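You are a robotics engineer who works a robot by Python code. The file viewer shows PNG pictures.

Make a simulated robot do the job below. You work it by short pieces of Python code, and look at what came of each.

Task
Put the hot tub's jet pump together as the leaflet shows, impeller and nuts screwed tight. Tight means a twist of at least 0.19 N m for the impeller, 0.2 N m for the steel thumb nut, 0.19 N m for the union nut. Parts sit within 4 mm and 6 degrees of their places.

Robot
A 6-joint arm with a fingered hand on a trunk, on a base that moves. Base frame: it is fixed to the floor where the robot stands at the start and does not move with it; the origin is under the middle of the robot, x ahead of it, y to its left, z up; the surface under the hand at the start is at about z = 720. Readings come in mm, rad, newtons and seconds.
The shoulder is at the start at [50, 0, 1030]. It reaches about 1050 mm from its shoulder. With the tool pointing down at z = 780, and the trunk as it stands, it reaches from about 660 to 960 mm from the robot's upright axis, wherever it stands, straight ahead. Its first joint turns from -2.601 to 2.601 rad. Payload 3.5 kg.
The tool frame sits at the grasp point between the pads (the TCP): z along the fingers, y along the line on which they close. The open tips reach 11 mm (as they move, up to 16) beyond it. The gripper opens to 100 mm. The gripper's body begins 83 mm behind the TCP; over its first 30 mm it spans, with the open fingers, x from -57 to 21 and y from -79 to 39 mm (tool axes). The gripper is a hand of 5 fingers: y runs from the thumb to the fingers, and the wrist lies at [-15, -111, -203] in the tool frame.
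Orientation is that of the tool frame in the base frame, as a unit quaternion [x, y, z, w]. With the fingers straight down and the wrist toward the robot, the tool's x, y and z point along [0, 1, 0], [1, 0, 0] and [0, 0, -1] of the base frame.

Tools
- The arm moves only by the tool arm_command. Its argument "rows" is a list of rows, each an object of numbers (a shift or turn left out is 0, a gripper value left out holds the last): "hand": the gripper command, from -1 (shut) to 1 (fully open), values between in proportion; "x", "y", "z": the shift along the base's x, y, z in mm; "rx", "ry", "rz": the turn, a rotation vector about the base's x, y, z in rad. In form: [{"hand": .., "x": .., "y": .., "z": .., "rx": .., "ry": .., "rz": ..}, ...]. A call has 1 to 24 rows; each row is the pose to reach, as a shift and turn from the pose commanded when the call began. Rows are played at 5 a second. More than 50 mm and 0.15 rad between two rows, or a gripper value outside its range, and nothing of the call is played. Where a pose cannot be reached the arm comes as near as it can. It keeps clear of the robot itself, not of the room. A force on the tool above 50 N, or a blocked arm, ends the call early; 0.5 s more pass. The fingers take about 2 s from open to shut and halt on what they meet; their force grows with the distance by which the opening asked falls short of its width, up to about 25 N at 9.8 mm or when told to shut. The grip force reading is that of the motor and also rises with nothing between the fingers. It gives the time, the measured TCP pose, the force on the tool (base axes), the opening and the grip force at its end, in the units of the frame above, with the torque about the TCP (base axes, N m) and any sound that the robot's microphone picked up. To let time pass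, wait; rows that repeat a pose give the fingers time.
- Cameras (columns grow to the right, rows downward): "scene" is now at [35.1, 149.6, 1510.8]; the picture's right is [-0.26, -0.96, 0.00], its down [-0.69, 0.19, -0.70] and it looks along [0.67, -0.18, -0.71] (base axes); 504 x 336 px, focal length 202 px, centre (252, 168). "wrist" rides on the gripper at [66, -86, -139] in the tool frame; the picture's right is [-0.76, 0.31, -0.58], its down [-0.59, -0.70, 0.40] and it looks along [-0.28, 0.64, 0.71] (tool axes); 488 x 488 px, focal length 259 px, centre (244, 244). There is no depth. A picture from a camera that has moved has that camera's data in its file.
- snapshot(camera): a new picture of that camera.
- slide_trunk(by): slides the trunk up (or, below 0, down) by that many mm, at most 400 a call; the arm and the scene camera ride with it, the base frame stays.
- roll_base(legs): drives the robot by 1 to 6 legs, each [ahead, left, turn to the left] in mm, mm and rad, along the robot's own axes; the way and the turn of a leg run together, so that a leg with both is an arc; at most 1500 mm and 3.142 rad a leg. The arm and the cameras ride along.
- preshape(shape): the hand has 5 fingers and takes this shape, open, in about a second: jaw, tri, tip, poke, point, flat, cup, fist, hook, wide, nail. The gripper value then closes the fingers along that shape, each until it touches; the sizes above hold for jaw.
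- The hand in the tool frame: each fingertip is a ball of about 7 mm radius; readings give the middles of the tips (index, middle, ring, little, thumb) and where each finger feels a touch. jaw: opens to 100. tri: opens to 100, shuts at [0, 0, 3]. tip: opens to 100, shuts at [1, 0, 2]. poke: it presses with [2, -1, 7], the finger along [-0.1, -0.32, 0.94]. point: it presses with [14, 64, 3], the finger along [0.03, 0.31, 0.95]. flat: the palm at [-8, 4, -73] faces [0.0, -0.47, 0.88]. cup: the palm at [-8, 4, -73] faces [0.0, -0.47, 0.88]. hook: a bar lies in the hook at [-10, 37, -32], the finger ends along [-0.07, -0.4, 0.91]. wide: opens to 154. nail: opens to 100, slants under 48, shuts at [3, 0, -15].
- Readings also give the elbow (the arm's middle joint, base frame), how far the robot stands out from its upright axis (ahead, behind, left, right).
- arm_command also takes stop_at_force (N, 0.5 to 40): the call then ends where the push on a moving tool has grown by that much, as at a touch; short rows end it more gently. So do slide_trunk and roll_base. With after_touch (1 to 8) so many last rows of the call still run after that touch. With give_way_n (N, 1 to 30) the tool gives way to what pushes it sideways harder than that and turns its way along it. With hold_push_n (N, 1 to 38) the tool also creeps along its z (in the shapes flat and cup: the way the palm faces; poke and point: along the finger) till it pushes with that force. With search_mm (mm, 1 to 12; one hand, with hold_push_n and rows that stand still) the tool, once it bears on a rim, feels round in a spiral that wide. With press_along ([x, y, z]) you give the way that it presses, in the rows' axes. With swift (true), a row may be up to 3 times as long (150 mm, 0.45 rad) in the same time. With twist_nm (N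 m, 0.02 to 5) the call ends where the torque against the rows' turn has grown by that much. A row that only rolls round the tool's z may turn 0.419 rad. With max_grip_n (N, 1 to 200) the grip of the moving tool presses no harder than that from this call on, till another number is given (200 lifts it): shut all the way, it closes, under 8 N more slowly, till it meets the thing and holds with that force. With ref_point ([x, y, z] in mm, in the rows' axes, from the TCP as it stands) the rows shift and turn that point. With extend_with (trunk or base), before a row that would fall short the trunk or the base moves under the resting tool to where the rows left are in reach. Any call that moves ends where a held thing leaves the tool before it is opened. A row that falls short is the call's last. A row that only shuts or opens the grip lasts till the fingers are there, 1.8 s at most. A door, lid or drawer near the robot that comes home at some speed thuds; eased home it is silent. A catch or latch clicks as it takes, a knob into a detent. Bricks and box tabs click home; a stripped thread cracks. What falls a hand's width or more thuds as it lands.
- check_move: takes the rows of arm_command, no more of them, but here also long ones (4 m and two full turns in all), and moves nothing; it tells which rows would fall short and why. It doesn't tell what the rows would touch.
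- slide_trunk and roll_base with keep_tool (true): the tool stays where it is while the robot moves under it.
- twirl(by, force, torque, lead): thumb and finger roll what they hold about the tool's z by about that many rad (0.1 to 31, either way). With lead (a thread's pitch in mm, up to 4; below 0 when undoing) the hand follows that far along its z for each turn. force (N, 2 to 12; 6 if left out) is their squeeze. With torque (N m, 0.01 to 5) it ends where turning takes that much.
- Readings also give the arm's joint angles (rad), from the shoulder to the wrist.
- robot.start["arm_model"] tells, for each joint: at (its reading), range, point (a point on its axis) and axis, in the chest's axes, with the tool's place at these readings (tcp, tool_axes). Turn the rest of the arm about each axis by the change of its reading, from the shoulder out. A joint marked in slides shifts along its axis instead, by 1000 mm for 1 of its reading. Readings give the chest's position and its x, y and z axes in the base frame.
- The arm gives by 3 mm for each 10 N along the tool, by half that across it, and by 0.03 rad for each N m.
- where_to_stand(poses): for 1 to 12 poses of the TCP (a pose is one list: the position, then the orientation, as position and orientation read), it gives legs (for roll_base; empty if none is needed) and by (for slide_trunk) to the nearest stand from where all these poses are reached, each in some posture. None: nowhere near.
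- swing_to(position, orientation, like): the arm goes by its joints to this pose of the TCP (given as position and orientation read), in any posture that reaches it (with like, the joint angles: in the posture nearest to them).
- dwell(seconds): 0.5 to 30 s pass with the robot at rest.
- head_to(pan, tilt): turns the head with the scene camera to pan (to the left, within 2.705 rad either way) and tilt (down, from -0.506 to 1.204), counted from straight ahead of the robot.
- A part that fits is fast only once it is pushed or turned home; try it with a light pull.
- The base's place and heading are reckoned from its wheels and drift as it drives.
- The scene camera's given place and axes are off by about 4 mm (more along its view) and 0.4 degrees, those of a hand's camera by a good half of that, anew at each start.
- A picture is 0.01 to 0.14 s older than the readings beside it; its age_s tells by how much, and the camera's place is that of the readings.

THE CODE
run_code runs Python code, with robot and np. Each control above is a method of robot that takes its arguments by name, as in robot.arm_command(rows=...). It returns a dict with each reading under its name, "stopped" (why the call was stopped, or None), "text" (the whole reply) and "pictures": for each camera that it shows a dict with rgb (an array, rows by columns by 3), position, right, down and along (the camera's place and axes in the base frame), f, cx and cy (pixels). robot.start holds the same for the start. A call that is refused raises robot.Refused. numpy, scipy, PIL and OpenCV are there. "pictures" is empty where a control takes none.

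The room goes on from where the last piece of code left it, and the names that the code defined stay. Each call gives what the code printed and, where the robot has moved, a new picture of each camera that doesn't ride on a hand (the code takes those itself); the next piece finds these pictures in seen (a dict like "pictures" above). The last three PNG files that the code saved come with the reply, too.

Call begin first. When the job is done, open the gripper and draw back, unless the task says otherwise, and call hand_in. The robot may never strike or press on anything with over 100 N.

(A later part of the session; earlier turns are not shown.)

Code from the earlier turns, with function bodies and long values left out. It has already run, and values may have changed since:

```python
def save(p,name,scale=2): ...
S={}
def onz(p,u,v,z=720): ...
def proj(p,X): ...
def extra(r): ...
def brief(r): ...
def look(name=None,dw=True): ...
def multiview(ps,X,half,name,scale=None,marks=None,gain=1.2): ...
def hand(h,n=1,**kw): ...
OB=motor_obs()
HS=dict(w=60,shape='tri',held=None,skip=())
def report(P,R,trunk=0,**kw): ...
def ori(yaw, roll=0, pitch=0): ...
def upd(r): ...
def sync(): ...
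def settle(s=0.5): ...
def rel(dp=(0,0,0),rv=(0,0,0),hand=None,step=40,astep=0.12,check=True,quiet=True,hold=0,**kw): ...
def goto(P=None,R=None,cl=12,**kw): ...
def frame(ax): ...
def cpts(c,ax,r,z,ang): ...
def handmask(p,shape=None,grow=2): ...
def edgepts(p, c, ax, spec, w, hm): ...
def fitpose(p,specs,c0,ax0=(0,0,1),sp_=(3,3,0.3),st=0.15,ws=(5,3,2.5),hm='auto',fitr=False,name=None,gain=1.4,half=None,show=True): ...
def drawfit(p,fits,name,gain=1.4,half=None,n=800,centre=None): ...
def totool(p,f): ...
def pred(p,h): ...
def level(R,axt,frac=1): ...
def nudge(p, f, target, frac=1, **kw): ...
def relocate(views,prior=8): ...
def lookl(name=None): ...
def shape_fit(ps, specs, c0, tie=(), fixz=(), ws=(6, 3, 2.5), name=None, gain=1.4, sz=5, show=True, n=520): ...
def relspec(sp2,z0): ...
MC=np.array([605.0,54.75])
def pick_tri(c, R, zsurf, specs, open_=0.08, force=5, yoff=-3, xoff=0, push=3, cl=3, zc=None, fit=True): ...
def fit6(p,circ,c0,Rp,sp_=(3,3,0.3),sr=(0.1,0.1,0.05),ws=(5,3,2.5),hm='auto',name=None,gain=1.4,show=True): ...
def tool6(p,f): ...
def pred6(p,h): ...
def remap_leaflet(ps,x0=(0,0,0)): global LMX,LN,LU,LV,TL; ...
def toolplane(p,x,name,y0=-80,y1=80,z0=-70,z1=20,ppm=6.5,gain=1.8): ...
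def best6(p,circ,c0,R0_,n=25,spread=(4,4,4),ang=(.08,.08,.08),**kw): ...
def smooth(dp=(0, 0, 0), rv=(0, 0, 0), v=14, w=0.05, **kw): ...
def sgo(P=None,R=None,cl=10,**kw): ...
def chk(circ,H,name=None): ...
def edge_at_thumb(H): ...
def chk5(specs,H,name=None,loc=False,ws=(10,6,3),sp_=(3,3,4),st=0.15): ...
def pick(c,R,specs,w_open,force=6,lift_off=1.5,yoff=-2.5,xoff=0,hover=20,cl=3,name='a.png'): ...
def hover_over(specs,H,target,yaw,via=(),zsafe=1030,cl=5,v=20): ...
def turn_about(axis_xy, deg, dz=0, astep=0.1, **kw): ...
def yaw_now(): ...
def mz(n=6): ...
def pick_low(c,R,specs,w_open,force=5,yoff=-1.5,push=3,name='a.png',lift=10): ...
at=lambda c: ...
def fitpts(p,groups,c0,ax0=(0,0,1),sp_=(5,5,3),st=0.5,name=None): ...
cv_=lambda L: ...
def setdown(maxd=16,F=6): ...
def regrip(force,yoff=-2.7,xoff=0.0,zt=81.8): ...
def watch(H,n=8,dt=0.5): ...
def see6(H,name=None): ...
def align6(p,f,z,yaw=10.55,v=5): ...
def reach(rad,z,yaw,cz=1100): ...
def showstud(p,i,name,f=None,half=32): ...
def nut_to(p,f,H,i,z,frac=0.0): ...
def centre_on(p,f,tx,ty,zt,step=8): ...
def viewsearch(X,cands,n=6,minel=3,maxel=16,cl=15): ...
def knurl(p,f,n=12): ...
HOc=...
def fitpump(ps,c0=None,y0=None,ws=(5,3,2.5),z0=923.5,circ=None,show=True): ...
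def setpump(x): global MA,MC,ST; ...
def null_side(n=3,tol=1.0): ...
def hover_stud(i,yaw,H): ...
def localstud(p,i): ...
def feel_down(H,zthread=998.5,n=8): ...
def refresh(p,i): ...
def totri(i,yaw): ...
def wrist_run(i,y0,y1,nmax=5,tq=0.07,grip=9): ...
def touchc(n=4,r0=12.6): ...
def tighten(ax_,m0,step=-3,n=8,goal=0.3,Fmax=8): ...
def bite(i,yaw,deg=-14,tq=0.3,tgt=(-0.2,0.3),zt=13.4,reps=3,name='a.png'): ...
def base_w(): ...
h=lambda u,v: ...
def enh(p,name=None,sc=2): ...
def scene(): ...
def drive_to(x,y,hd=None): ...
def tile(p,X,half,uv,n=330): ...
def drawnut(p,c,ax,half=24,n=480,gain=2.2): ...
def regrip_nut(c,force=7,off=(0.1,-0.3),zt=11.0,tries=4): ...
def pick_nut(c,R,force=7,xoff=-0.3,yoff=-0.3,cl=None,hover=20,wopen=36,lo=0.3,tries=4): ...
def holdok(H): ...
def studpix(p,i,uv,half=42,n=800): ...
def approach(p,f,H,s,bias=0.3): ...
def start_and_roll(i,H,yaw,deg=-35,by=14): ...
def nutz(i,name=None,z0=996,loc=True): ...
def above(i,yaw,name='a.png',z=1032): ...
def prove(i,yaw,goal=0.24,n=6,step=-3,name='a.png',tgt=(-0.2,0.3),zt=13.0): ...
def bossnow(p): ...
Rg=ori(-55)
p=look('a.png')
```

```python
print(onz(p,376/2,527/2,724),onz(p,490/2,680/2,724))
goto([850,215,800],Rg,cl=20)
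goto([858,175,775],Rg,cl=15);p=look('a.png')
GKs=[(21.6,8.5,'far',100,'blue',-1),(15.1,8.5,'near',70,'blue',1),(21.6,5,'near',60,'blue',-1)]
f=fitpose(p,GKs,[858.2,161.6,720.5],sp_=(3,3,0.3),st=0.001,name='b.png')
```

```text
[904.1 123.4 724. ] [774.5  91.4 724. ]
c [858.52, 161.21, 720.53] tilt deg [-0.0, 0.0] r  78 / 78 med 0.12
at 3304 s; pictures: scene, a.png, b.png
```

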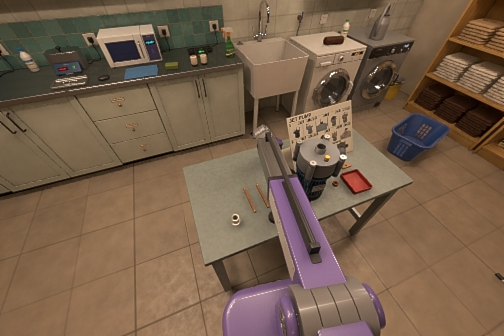

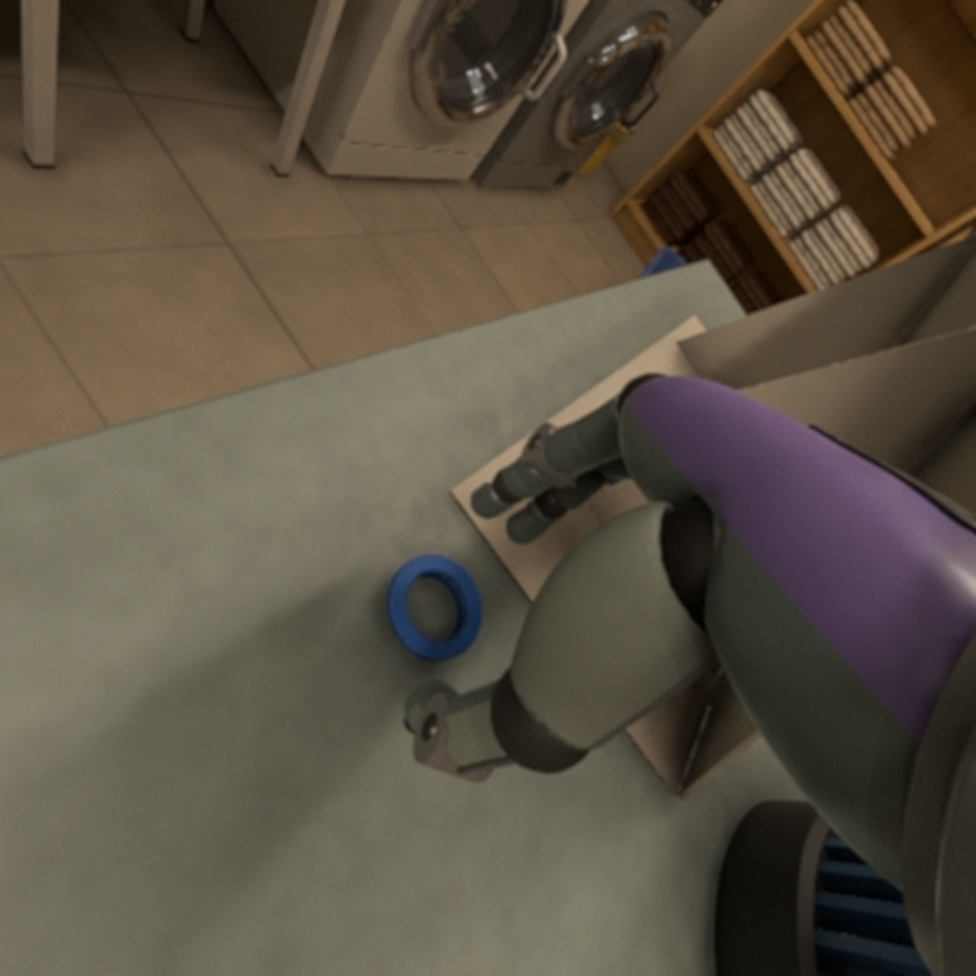

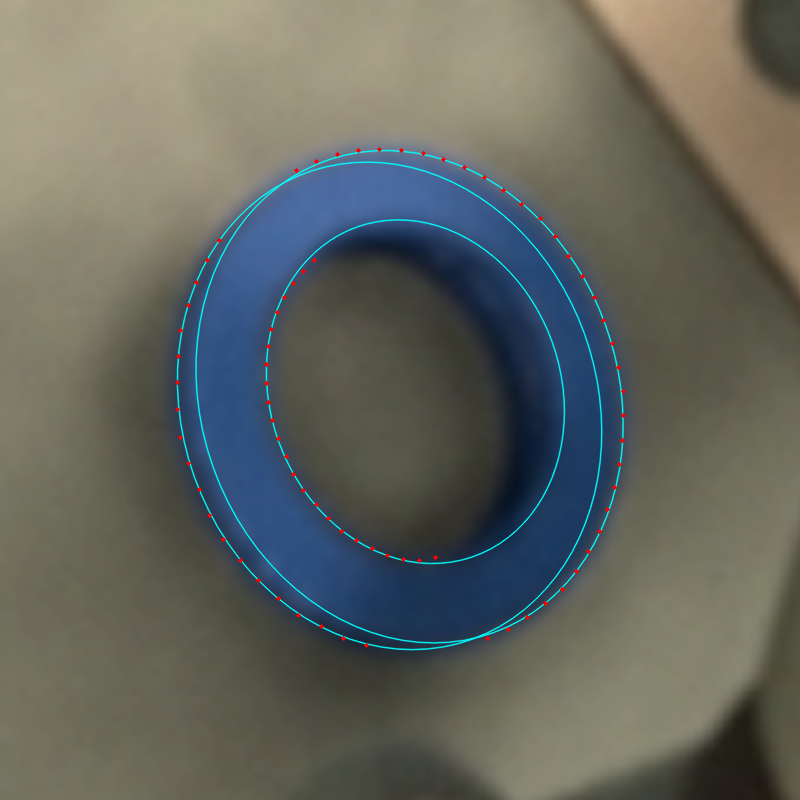

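```python
GK=f['c'].copy();GK[2]=720.5
p,f,H=pick_low(GK,Rg,GKs,55,force=5,yoff=-1.5,push=2.5,name='b.png');save(p,'a.png')
```

```text
c [858.61, 161.84, 720.53] tilt deg [0.0, 0.0] r  74 / 75 med 0.13
t 3311.3 pos [859.7 161.1 730.5] F [1.0, 0.5, 0.9] M [0.0, 0.0, -0.03] w 56.6 g 0.0 stop stopped in row 11: the force on the tool changed by as much as was asked; the commanded pose now lies on the row's line, as far along as the tool got ['touch: [-, -, -, -, [3.0, -37.5, 12.4]]', "stopped in row 11: the force on the tool changed by as much as was asked; the commanded pose now lies on the row's line, as far along as the tool got"]
touch z 730.5000000000001
t 3314.9 pos [860.  161.1 730.6] F [0.34, -0.64, 1.96] M [0.01, 0.02, -0.03] w 37.0 g 4.5 stop None ['touch: [[7.3, 17.6, 3.8], [-6.5, 18.9, 5.4], -, -, [0.7, -26.4, 4.9]]']
c [858.33, 163.27, 720.53] tilt deg [-0.1, -0.8] r  56 / 61 med 0.14
c [857.46, 162.8, 730.28] tilt deg [1.6, 0.0] r  54 / 59 med 0.16
  in hand [-0.02, -3.81, 10.24] [1.3 0.9] [0.2, -0.21, 0.04] 34.2 5.1 ['touch: [[6.2, 18.3, 4.5], [-7.0, 18.3, 4.2], -, -, [0.3, -24.5, 2.9]]']
at 3317 s; pictures: scene, b.png, a.png
```

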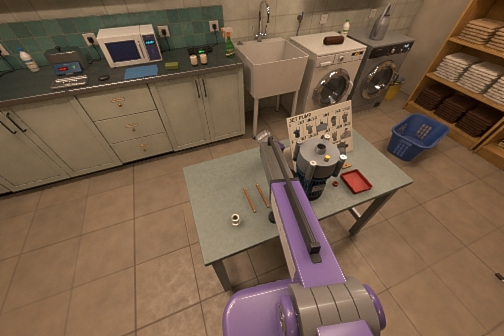

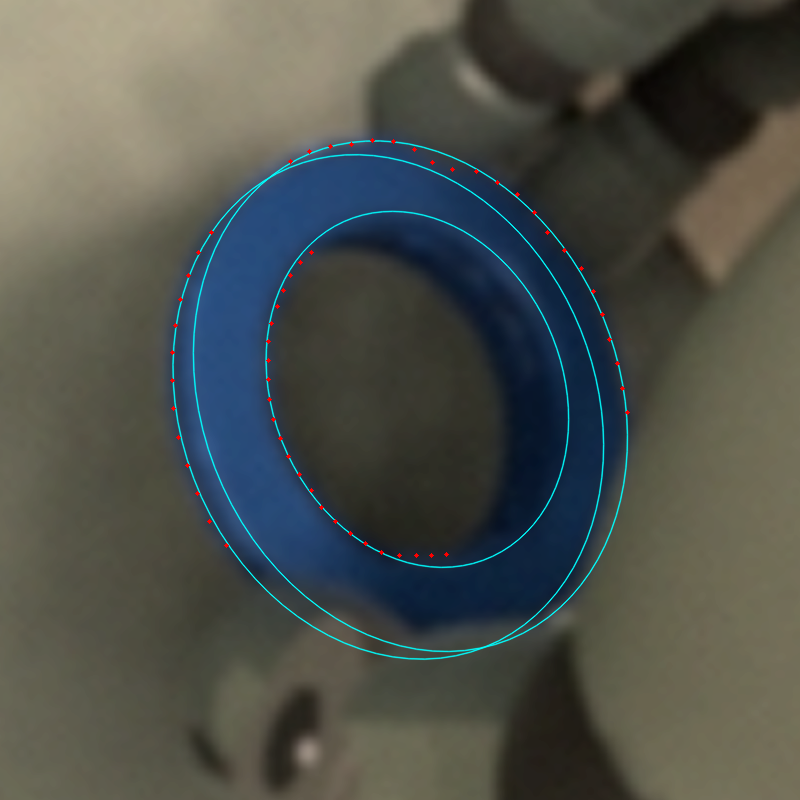

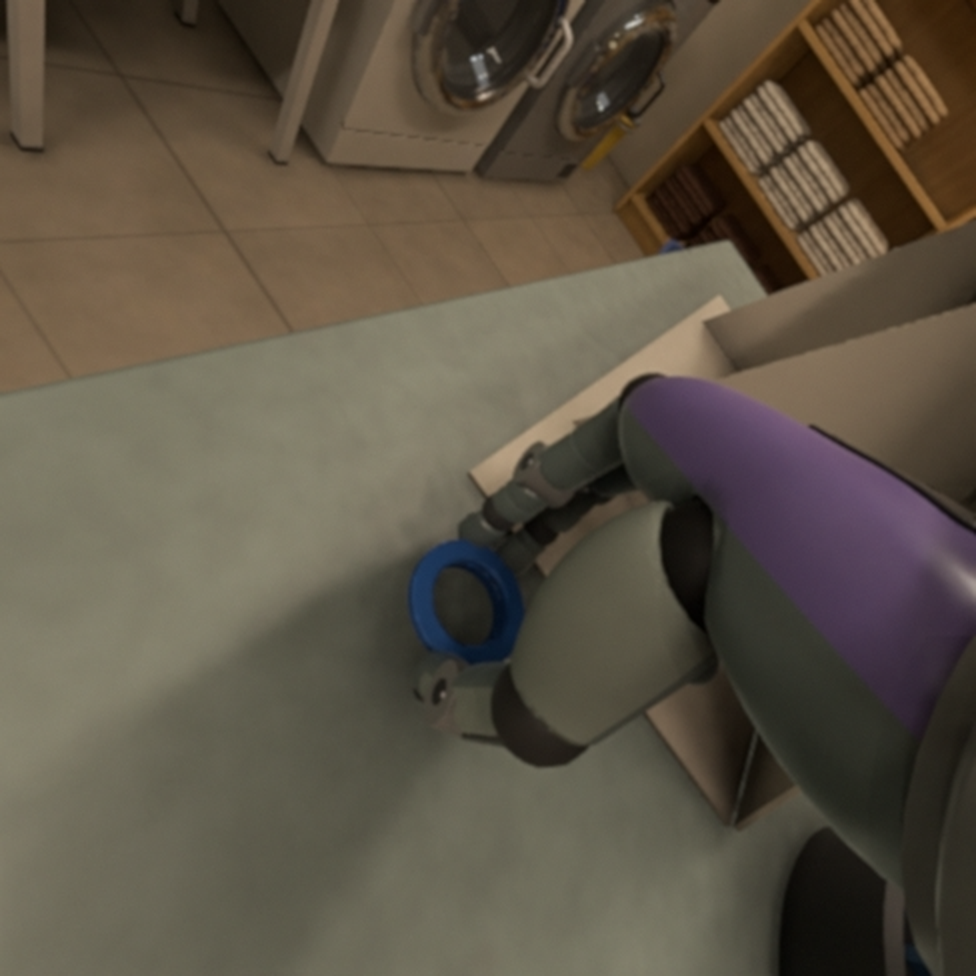

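```python
HS['w']=40
sgo([850,215,790],Rg,cl=3,v=10)
p,f,H=chk5(GKs,H,ws=(5,3),sp_=(1,1,1))
sgo([820,240,920],Rg,cl=15,v=18)
sgo([740,200,1090],ori(-35),cl=15,v=18)
p,f,H=chk5(GKs,H,ws=(5,3),sp_=(1,1,1))
Rt=level(ori(-12),H[1])
sgo(np.array([*MC,1060])-Rt.apply(H[0]),Rt,cl=15,v=18)
p,f,H=chk5(GKs,H,ws=(5,3),sp_=(1,1,1),loc=True,name='b.png');save(p,'a.png')
x=fitpump([p]);print(HOc)
```

```text
c [847.95, 217.6, 778.89] tilt deg [0.5, -0.8] r  58 / 60 med 0.14
  in hand [-0.16, -3.79, 10.65] [-0.  1.] [-0.07, -0.01, -0.11] 35.0 4.5 ['touch: [[7.1, 17.4, 4.2], [-5.8, 18.1, 3.6], -, -, [-0.4, -24.6, 3.8]]']
c [736.2, 200.77, 1078.82] tilt deg [1.6, 1.1] r  59 / 61 med 0.22
  in hand [-0.49, -3.63, 10.69] [1.6 0.8] [-0.02, -0.06, -0.06] 35.0 5.5 ['touch: [[7.2, 18.4, 4.2], [-6.3, 17.7, 3.5], -, -, [0.3, -25.3, 3.3]]']
c [607.05, 47.94, 1059.88] tilt deg [-1.2, -0.9] r  55 / 60 med 0.15
  in hand [-0.35, -3.42, 10.9] [0.5 0. ] [0.33, -0.13, 0.07] 35.0 4.3 ['touch: [[6.7, 17.2, 4.3], [-5.9, 17.8, 4.6], -, -, [-0.2, -24.0, 3.6]]']
pump [607.05, 49.75, 4.16] med 0.64 326
[(0, 0, 82.8, 67, 'all', 180, 'gray', 0), (0, 0, 17.6, 94.8, 'all', 180, 'gray', 1), (-54.8, 0, 4.5, 76.5, 'all', 180, 'gray', 1), (65.5, 65.5, 13.1, 67, 'near', 70, 'gray', 0), (65.5, -65.5, 13.1, 67, 'near', 70, 'gray', 0), (-65.5, -65.5, 13.1, 67, 'near', 70, 'gray', 0), (-65.5, 65.5, 13.1, 67, 'near', 70, 'gray', 0)]
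at 3331 s; pictures: scene, b.png, a.png
```

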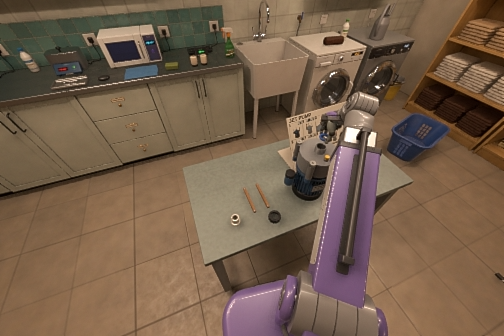

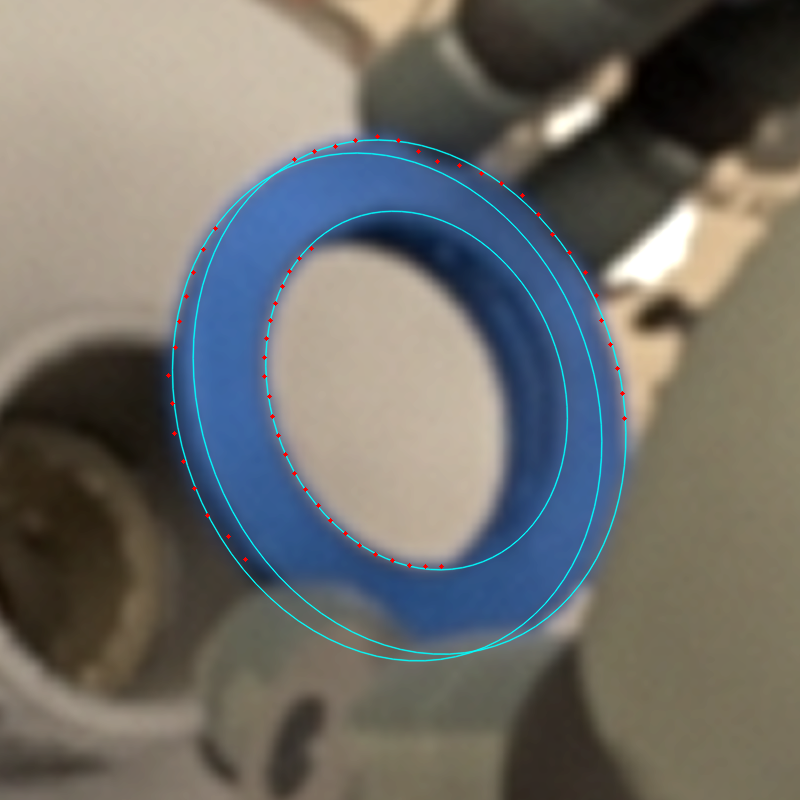

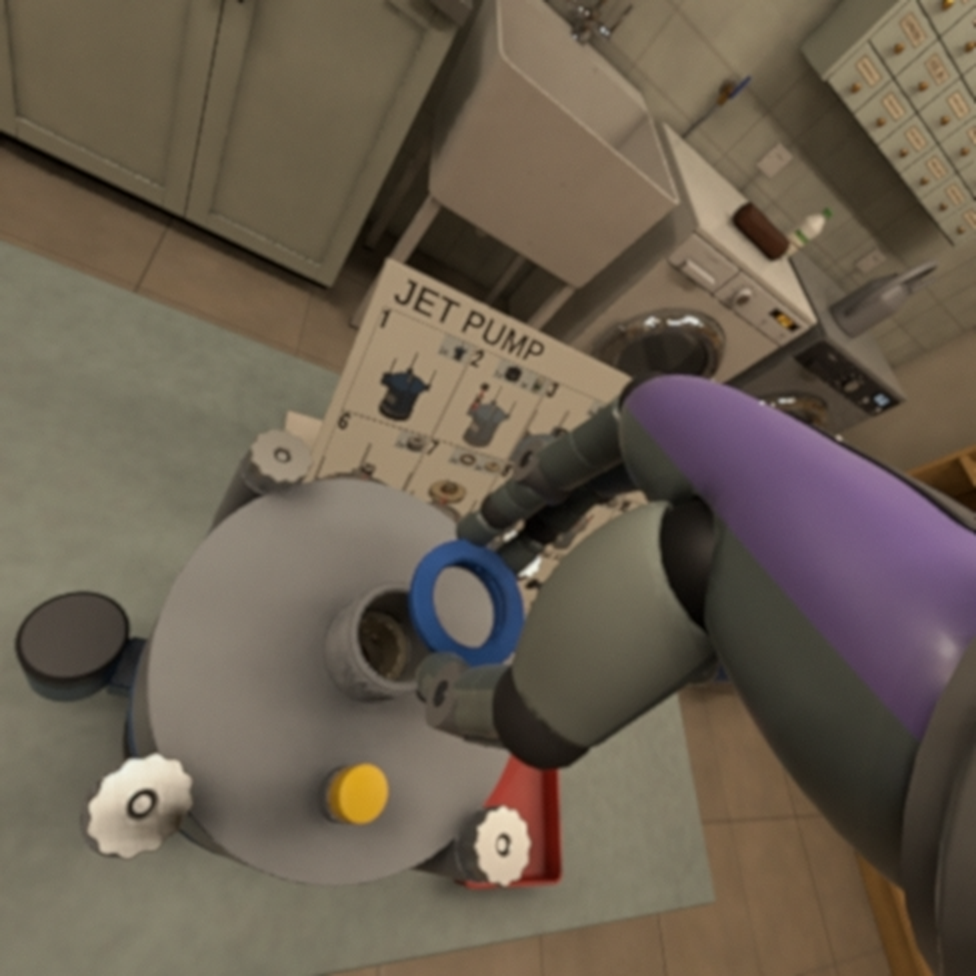

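```python
P0=S['cp'].copy();R0=S['cR'];ps=[]
for d in ([12,-28,-8],[30,-15,-20],[10,-35,-24]):
    sgo(P0+d,R0,cl=3,v=10);ps.append(lookl())
INs=[(17.6,1018.3,'all',180,'gray',1),(21.5,1018.3,'far',70,'gray',0)]
xy,sp2=shape_fit(ps,INs,MC,tie=[(0,1,'z')],ws=(4,2.5,2),name='a.png')
for p in ps: fitpose(p,[(17.6,0,'all',180,'gray',1)],[*MC,1018.3],sp_=(3,3,0.01),st=0.001,ws=(4,2.5))
```

```text
xy [606.77, 49.88] [(18.2, 1016.9), (22.4, 1016.9)] med 0.24 241
c [606.06, 49.93, 1018.3] tilt deg [-0.0, 0.0] r  33 / 60 med 0.74
c [606.57, 50.57, 1018.3] tilt deg [-0.0, 0.0] r  44 / 58 med 0.48
c [606.6, 50.07, 1018.3] tilt deg [-0.0, 0.0] r  30 / 58 med 0.74
at 3337 s; pictures: scene, a.png
```

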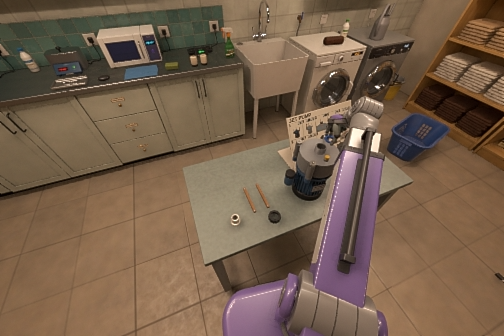

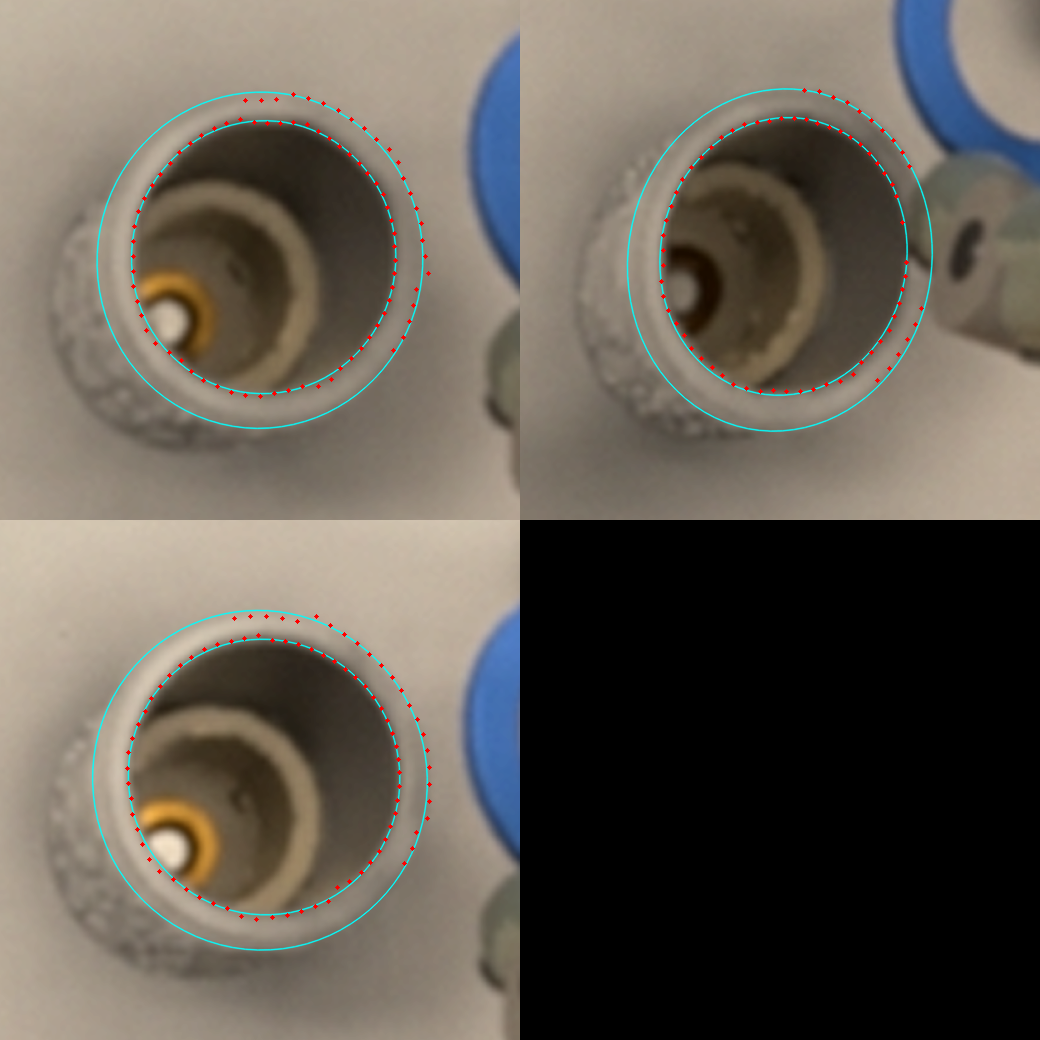

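```python
IN=np.array([606.65,49.9]);setpump([*IN,4.0])
sgo(P0+[0,0,-15],R0,cl=3,v=10)
p,f,H=chk5(GKs,H,ws=(5,3),sp_=(1,1,1),loc=True)
nudge(p,f,[*IN,1024],step=5,stop_at_force=3)
p,f,H=chk5(GKs,H,ws=(5,3),sp_=(1,1,1),loc=True)
nudge(p,f,[*IN,1021.5],frac=0.5,step=2,stop_at_force=3)
p,f,H=chk5(GKs,H,ws=(5,3),sp_=(1,1,1),loc=True,name='b.png')
```

```text
c [606.55, 48.8, 1045.62] tilt deg [-0.3, -1.6] r  53 / 60 med 0.13
  in hand [-0.31, -3.37, 10.8] [-0.  1.] [0.26, 0.31, 0.11] 35.0 4.6 ['touch: [[7.3, 17.9, 3.6], [-5.8, 18.2, 3.7], -, -, [-0.3, -24.3, 3.5]]']
nudge [  0.1   1.4 -21.6] [-1.6  0.3  0. ]
c [606.22, 50.44, 1023.39] tilt deg [0.5, -0.0] r  50 / 61 med 0.27
  in hand [-0.28, -3.39, 10.77] [0.2 1.3] [0.3, -0.18, -0.74] 35.0 5.0 ['touch: [[6.9, 18.7, 3.9], [-5.9, 18.3, 3.2], -, -, [-0.2, -24.6, 2.3]]']
nudge [ 0.4 -0.5 -1.9] [-0.  -0.2  0. ]
c [607.39, 49.55, 1021.54] tilt deg [0.2, 0.3] r  48 / 61 med 0.17
  in hand [-0.3, -3.45, 10.78] [0.5 1.5] [0.02, 0.06, 0.09] 35.0 4.8 ['touch: [[6.6, 18.5, 4.1], [-6.2, 18.4, 4.1], -, -, [-0.3, -24.3, 2.6]]']
at 3342 s; pictures: scene, b.png
```

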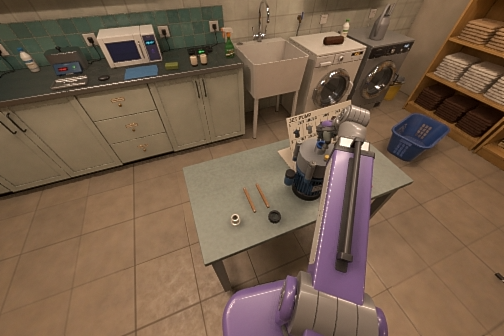

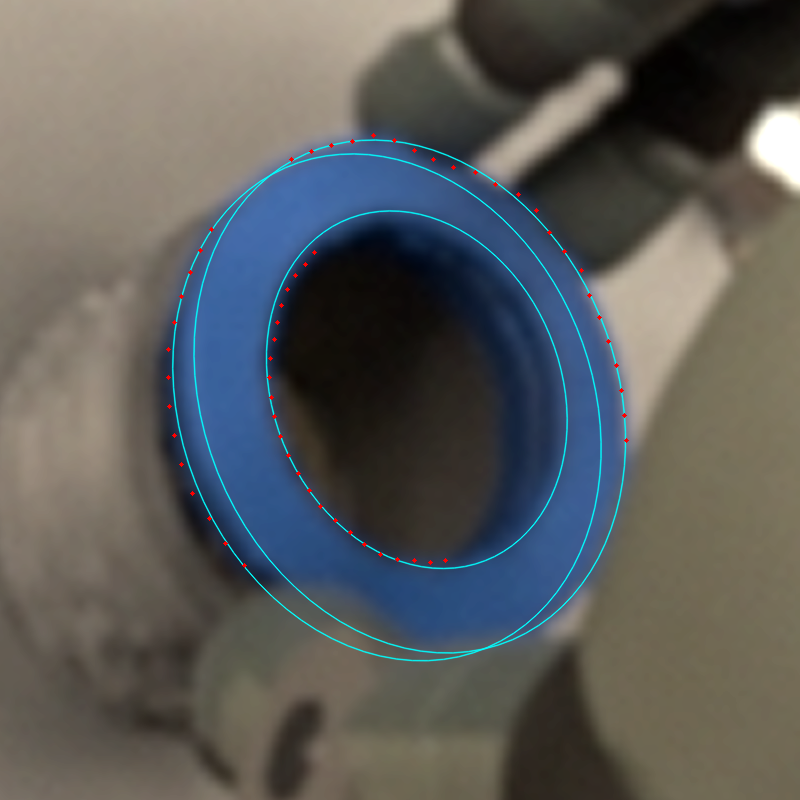

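```python
rel([-0.5,0.25,0]);F0=mz(2)[1]
for k in range(6):
    r=rel([0,0,-2],step=0.4,stop_at_force=2.0);m,F=mz(2)
    print('bottom z %.1f'%(S['r']['position'][2]-H[0][2]),(F-F0).round(1),S['r']['gripper_width'],extra(S['r']))
    if np.linalg.norm(F-F0)>1.2: break
p,f,H2=chk5(GKs,H,ws=(5,3),sp_=(1,1,1),loc=True,name='b.png')
```

```text
bottom z 1020.2 [-0.3  0.1 -0.2] 33.7 ['touch: [[7.0, 17.0, 3.9], [-7.7, 18.0, 2.7], -, -, [0.5, -25.2, 3.1]]']
bottom z 1019.6 [ 1.2 -0.7  4.1] 29.1 ['touch: [[7.3, 16.9, 4.1], [-7.6, 18.0, 3.6], -, -, [0.7, -23.1, 2.4]]']
c [606.41, 46.51, 1020.6] tilt deg [3.5, 0.8] r  35 / 54 med 0.42
  in hand [-2.33, -2.77, 9.47] [1.7 4.6] [0.88, -0.93, 5.38] 29.1 5.1 ['touch: [[7.4, 16.9, 4.3], [-7.2, 18.3, 3.6], -, -, [0.1, -22.8, 2.8]]']
at 3350 s; pictures: scene, b.png
```

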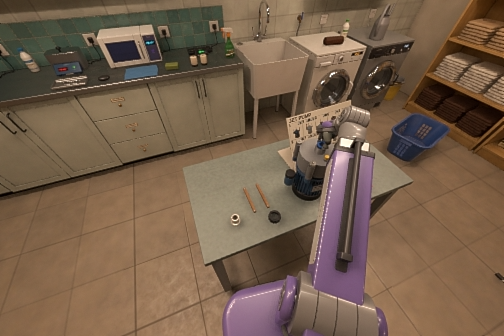

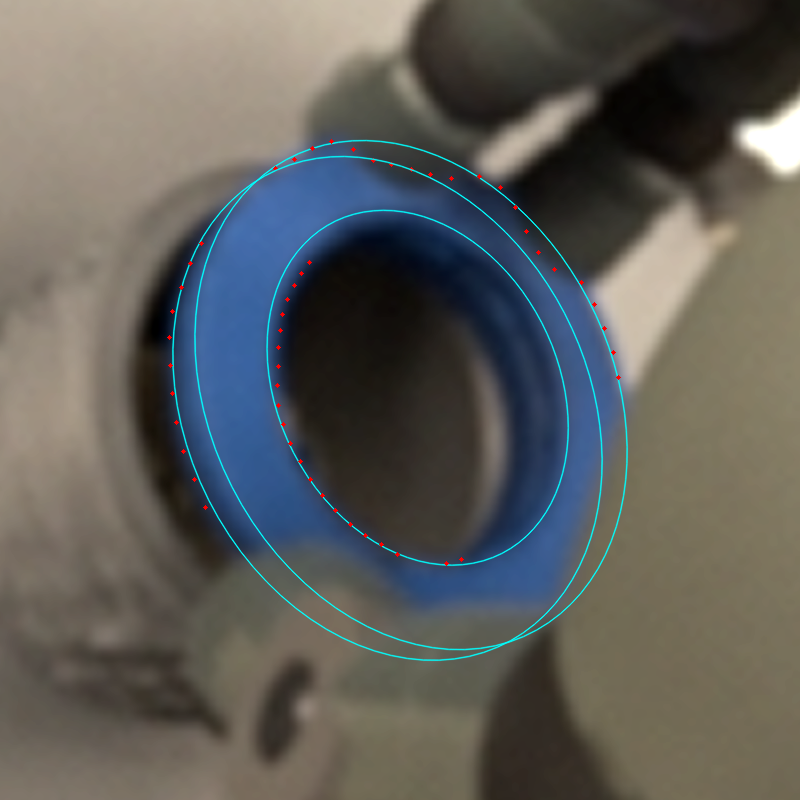

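```python
print(S['r']['fingertips'],p['Pt'],S['r']['position'])
multiview([p],[*IN,1018],40,'a.png',scale=900,gain=1.5)
multiview([p],[*IN,1018],40,'b.png',scale=900,gain=1.5,marks=[(*IN,1017.5,17.9),(*IN,1017.5,22.2)])
```

```text
[[9.5, 17.6, 3.6], [-10.4, 21.2, 3.3], [-23.1, -18.8, -53.4], [-32.5, -17.6, -59.5], [0.0, -26.2, 3.4]] [ 609.4   48.2 1030.1] [ 609.2   48.3 1030.4]
at 3350 s; pictures: a.png, b.png
```

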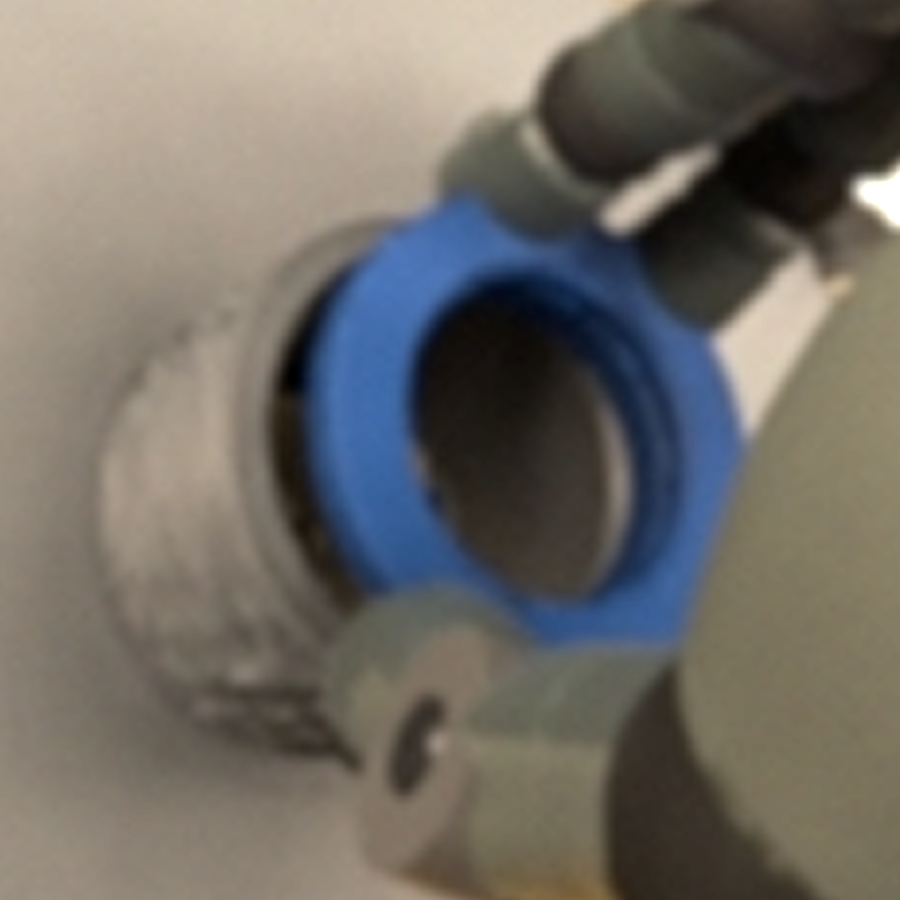

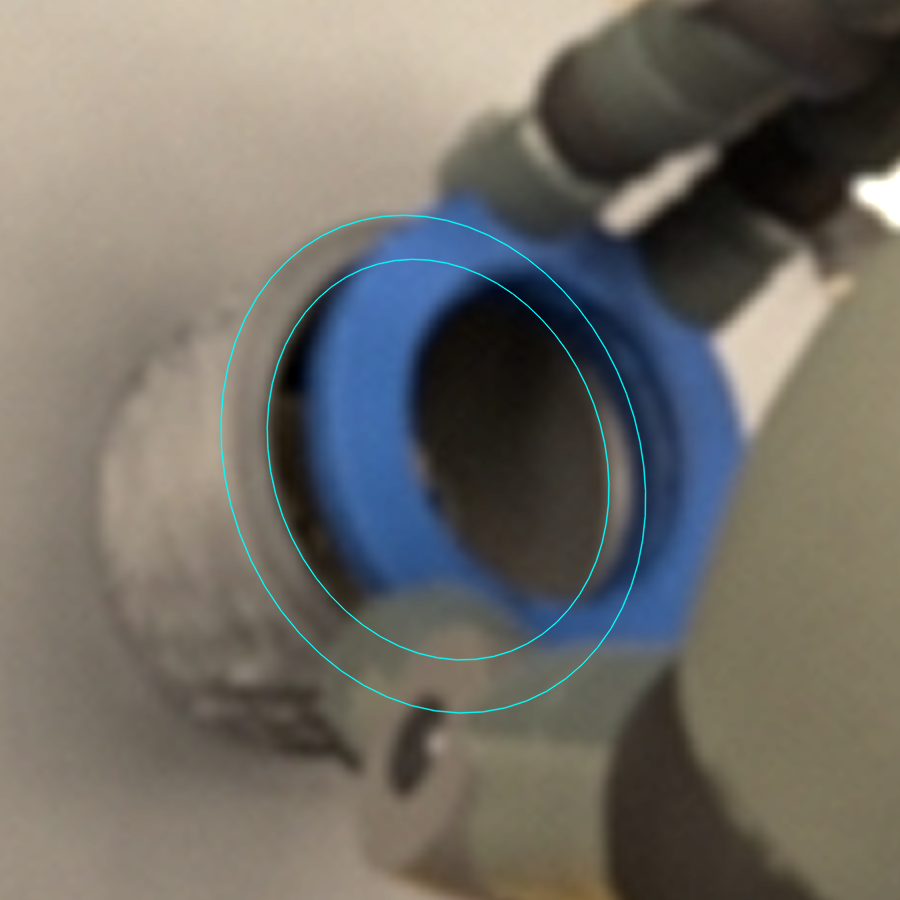

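```python
def mvpts(p,X,half,n,pts):
    uv=proj(p,np.array(X,float));d=(np.array(X)-p['position'])@p['along'];h=half*258.8/d;sc=n/(2*h)
    return [uv-h+(np.array(q)+0.5)/sc-0.5 for q in pts]
X=[*IN,1018]
g=[(21.6,5,mvpts(p,X,40,900,[(318,335),(306,400),(312,470),(340,545),(375,590)])),
   (21.6,8.5,mvpts(p,X,40,900,[(400,228),(440,203),(718,345),(735,390),(744,430)])),
   (15.1,8.5,mvpts(p,X,40,900,[(450,305),(420,360),(413,420),(430,490),(470,555),(520,592)]))]
f2=fitpts(p,g,[606.4,46.5,1019],sp_=(5,5,3),st=0.3,name='a.png');print(totool(p,f2))
f3=fitpts(p,g,[606.4,46.5,1017.5],sp_=(5,5,0.1),st=0.3);print(totool(p,f3))
r=upd(robot.dwell(seconds=1));brief(r);print(r['fingertips'])
```

```text
c [605.88, 47.67, 1022.61] tilt [ 1.9 -0.5] rms px 0.74
(array([-1.3, -3.5,  7.4]), array([ 0. ,  0.1, -1. ]))
c [609.36, 44.94, 1017.51] tilt [-1.9  1.1] rms px 0.86
(array([-3.3,  0.4, 12.6]), array([ 0., -0., -1.]))
t 3351.4 pos [ 609.2   48.2 1030.5] F [0.66, -1.13, 4.73] M [0.05, 0.1, 0.0] w 29.1 g 4.4 stop None []
[[9.5, 17.6, 3.6], [-10.4, 21.2, 3.3], [-23.1, -18.8, -53.4], [-32.5, -17.6, -59.5], [0.0, -26.2, 3.4]]
at 3351 s; pictures: scene, a.png
```

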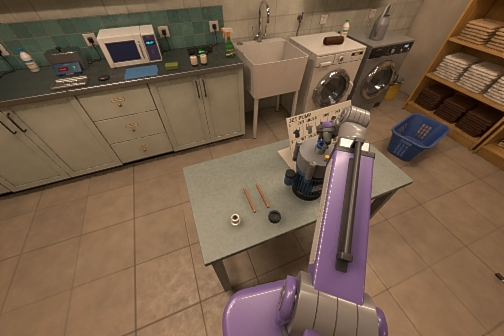

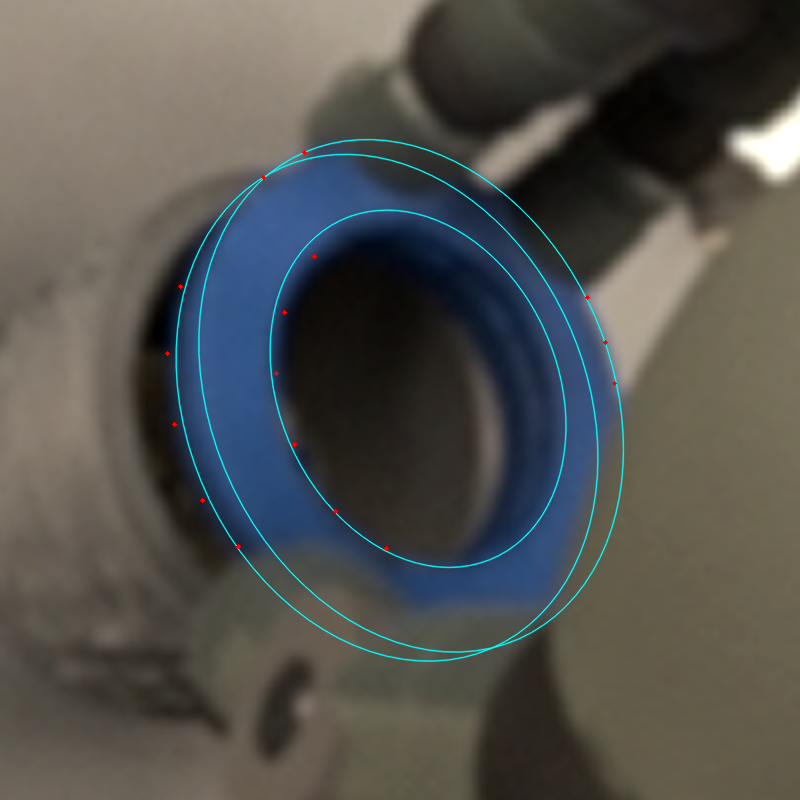

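```python
r=rel([0,0,1.2],step=0.6);m,F=mz(2);print(F.round(1),m.round(3),S['r']['gripper_width'],S['r']['position'])
r=rel([-1.0,3.0,0],step=0.5,stop_at_force=4);m,F=mz(2);print(F.round(1),m.round(3),S['r']['gripper_width'],S['r']['position'],S['r']['fingertips'])
p,f,H2=chk5(GKs,H2,ws=(5,3),sp_=(2,2,2),loc=True,name='b.png')
multiview([p],[*IN,1018],40,'a.png',scale=900,gain=1.5,marks=[(*IN,1017.5,17.9),(*IN,1017.5,22.2)])
```

```text
[ 0.9 -0.9  4.6] [ 0.  0. -0.] 29.1 [ 609.3   48.3 1030.4]
[ 0.3 -0.2  3.2] [-0. -0. -0.] 26.0 [ 607.8   52.7 1030.4] [[9.0, 15.0, 3.7], [-9.0, 15.6, 2.5], [-23.1, -18.8, -53.4], [-32.5, -17.6, -59.5], [-0.8, -24.3, 1.8]]
c [604.87, 51.95, 1020.68] tilt deg [9.4, -2.2] r  32 / 40 med 0.36
  in hand [-1.18, -3.85, 9.93] [-0.1 11.1] [-1.39, -0.03, 4.09] 23.8 4.7 ['touch: [[6.5, 18.3, 9.8], [-9.6, 18.0, 8.6], -, -, [-0.3, -20.7, 3.0]]']
at 3357 s; pictures: scene, b.png, a.png
```

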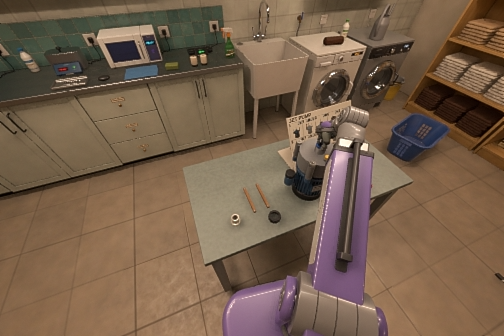

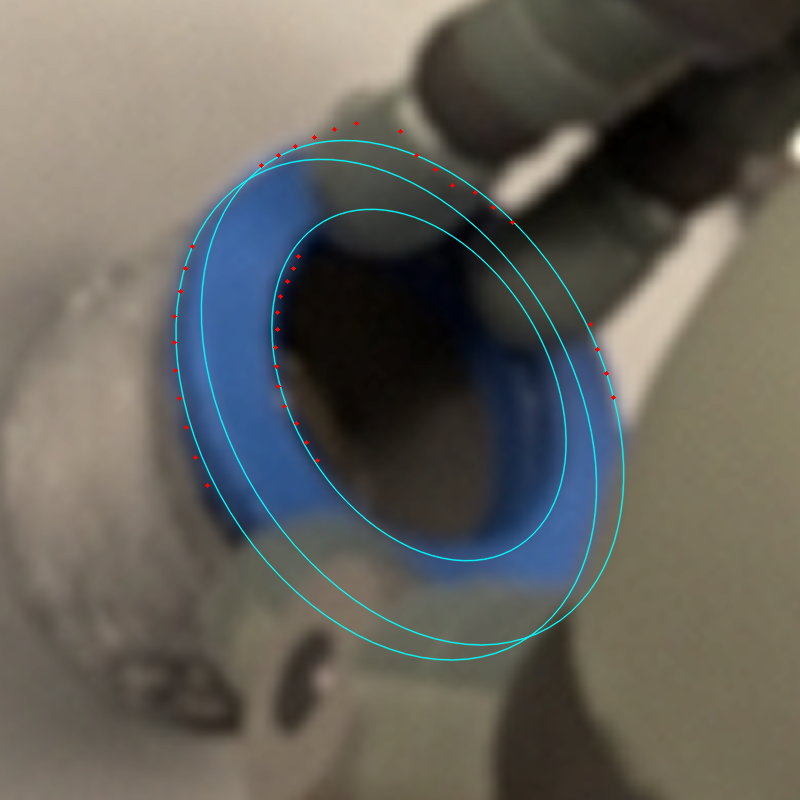

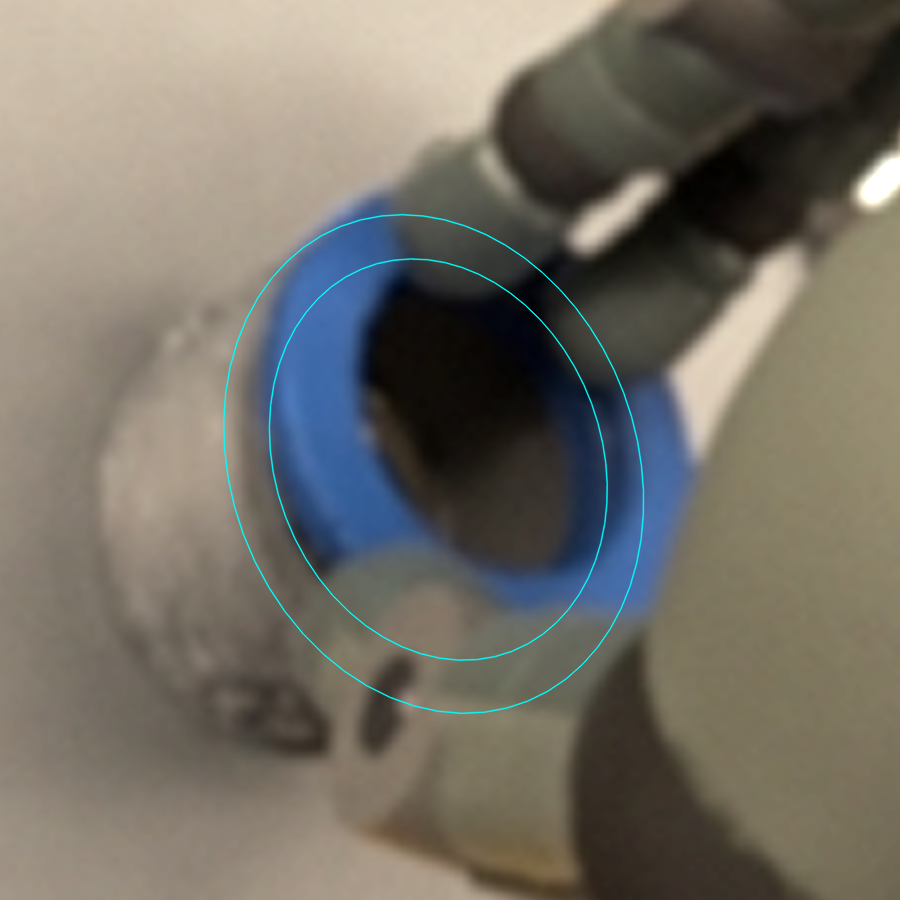

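```python
for w in (34,42,52):
    r=hand(w/50-1,2);print(r['gripper_width'],r['mean force'],extra(r))
settle();sync()
r=rel([0,0,15],step=3);p=lookl()
multiview([p],[*IN,1018],40,'a.png',scale=900,gain=1.5,marks=[(*IN,1017.5,17.9),(*IN,1017.5,22.2)])
f=fitpose(p,GKs,[*IN,1014],sp_=(3,3,3),st=0.2,ws=(10,6,3),name='b.png')
```

```text
35.2 [-0.88, 0.05, 3.94] []
40.8 [-0.41, -0.19, 3.78] []
49.9 [-0.16, 0.49, -0.1] []
c [607.21, 49.98, 1015.15] tilt deg [1.3, -0.8] r  67 / 71 med 0.12
at 3363 s; pictures: scene, a.png, b.png
```

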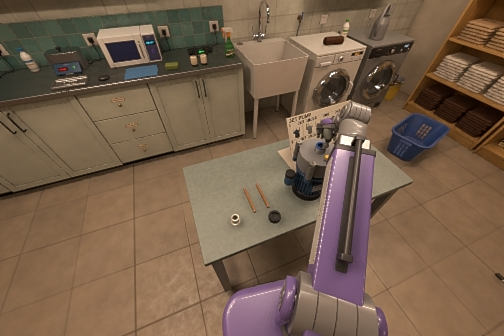

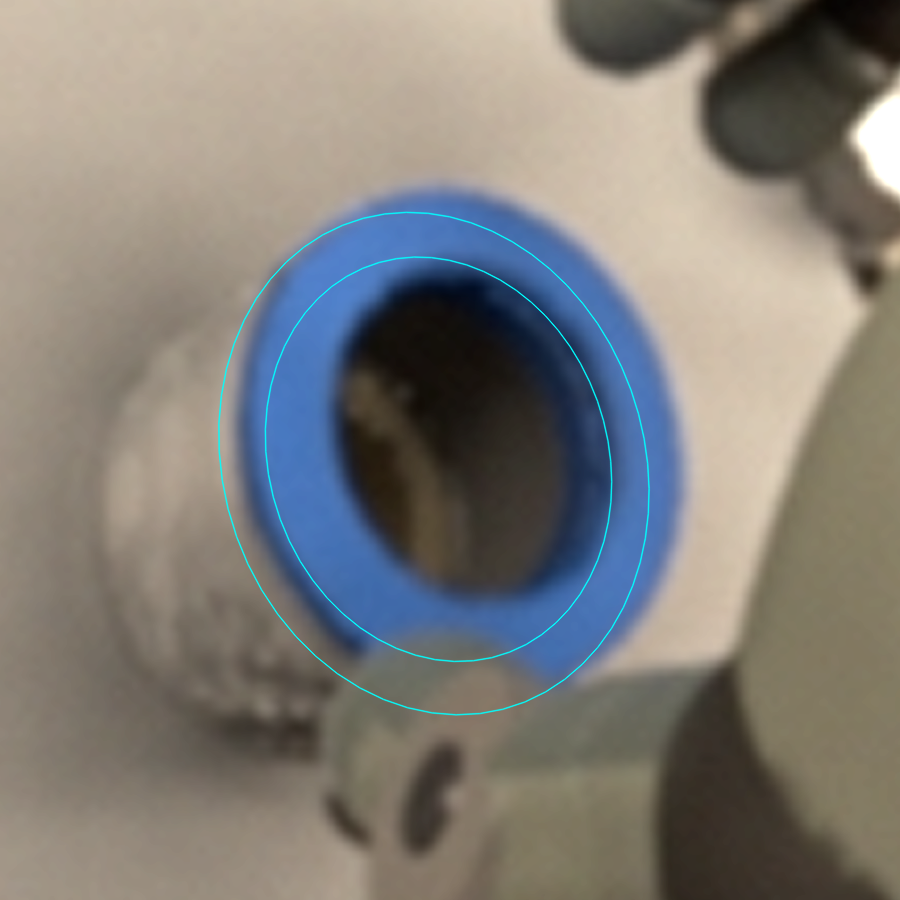

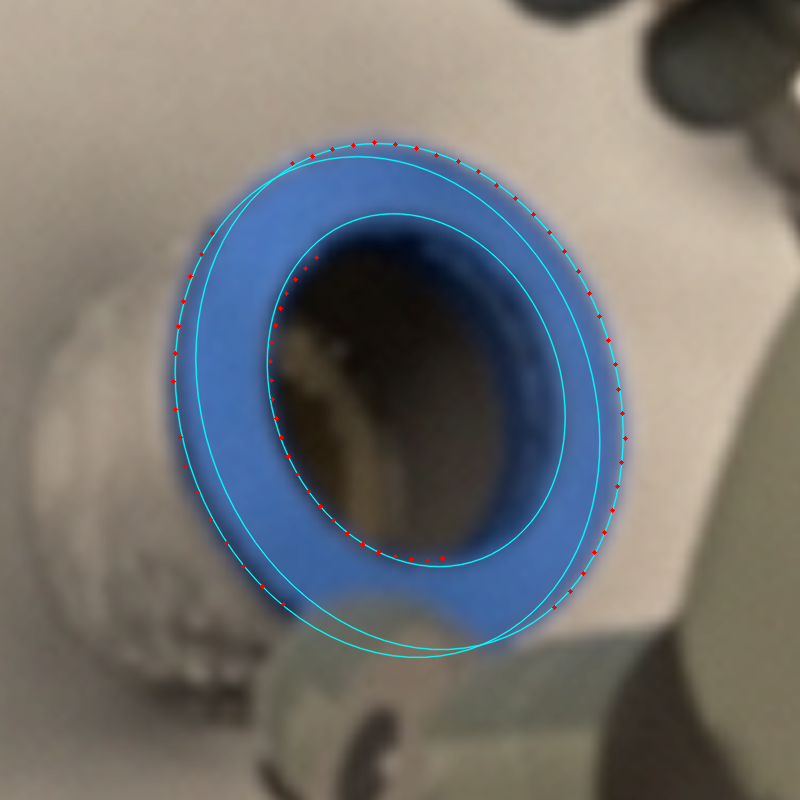

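```python
OB['hinlet']=(*MC,22.5,900,1024);HS['w']=50
r=rel([0,0,50],step=15)
cands=[]
for x in range(560,860,20):
  for y in range(120,320,20):
    for z in (900,920,940,960):
      for yw in (-130,-115,-100,-85,-70):
        cands.append((np.array([x,y,z],float),ori(yw)))
res=viewsearch([*IN,1020],cands,n=6,minel=3,maxel=14,cl=25)
```

```text
195 [620. 220. 920.] [176. -34.   2.] 9 [327.4  43.5]
196 [660. 220. 920.] [169. -57.   2.] 9 [320.4  33.5]
198 [580. 220. 920.] [179. -11.   2.] 9 [331.5  47. ]
198 [640. 220. 940.] [169. -57.   2.] 14 [284.1  45.7]
199 [600. 220. 940.] [176. -34.   2.] 14 [289.4  51.8]
204 [600. 220. 920.] [179. -11.   2.] 9 [348.9  66. ]
at 3364 s; pictures: scene
```

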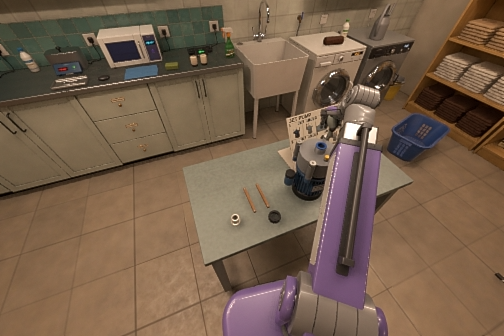

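```python
cands=[]
for x in range(560,760,15):
  for y in range(150,320,15):
    for z in (895,910,925,940):
      for yw in (-90,-75,-60,-45):
        cands.append((np.array([x,y,z],float),ori(yw)))
res=viewsearch([*IN,1020],cands,n=4,minel=3,maxel=14,cl=25)
if res:
    P,R=res[0][1:3]
    goto([P[0],P[1]+20,1100],R,cl=20);goto(P+[0,20,0],R,cl=20);goto(P,R,cl=20);p=look('b.png')
    multiview([p],[*IN,1018],35,'a.png',scale=900,gain=1.5)
```

```text
195 [575. 225. 925.] [178. -19.   2.] 10 [307.8  32.9]
200 [560. 225. 940.] [178. -19.   2.] 13 [279.6  38. ]
201 [590. 225. 925.] [178. -19.   2.] 10 [321.7  47.2]
205 [605. 240. 910.] [178. -19.   2.] 6 [348.8  35.8]
Traceback (most recent call last):
  File "code270", line 10, in <module>
    goto([P[0],P[1]+20,1100],R,cl=20);goto(P+[0,20,0],R,cl=20);goto(P,R,cl=20);p=look('b.png')
    ~~~~^^^^^^^^^^^^^^^^^^^^^^^^^^^^^
  File "code31", line 44, in goto
    c,e=pathclear(P,R,S['cp'],S['cR'],n=20);assert c>cl and e<3,('clearance/reach',c,e)
                                                   ^^^^^^^^^^^^
AssertionError: ('clearance/reach', np.float64(60.37392372175492), np.float64(8.932471483437839))
at 3364 s; pictures: none, as the robot has not moved
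```

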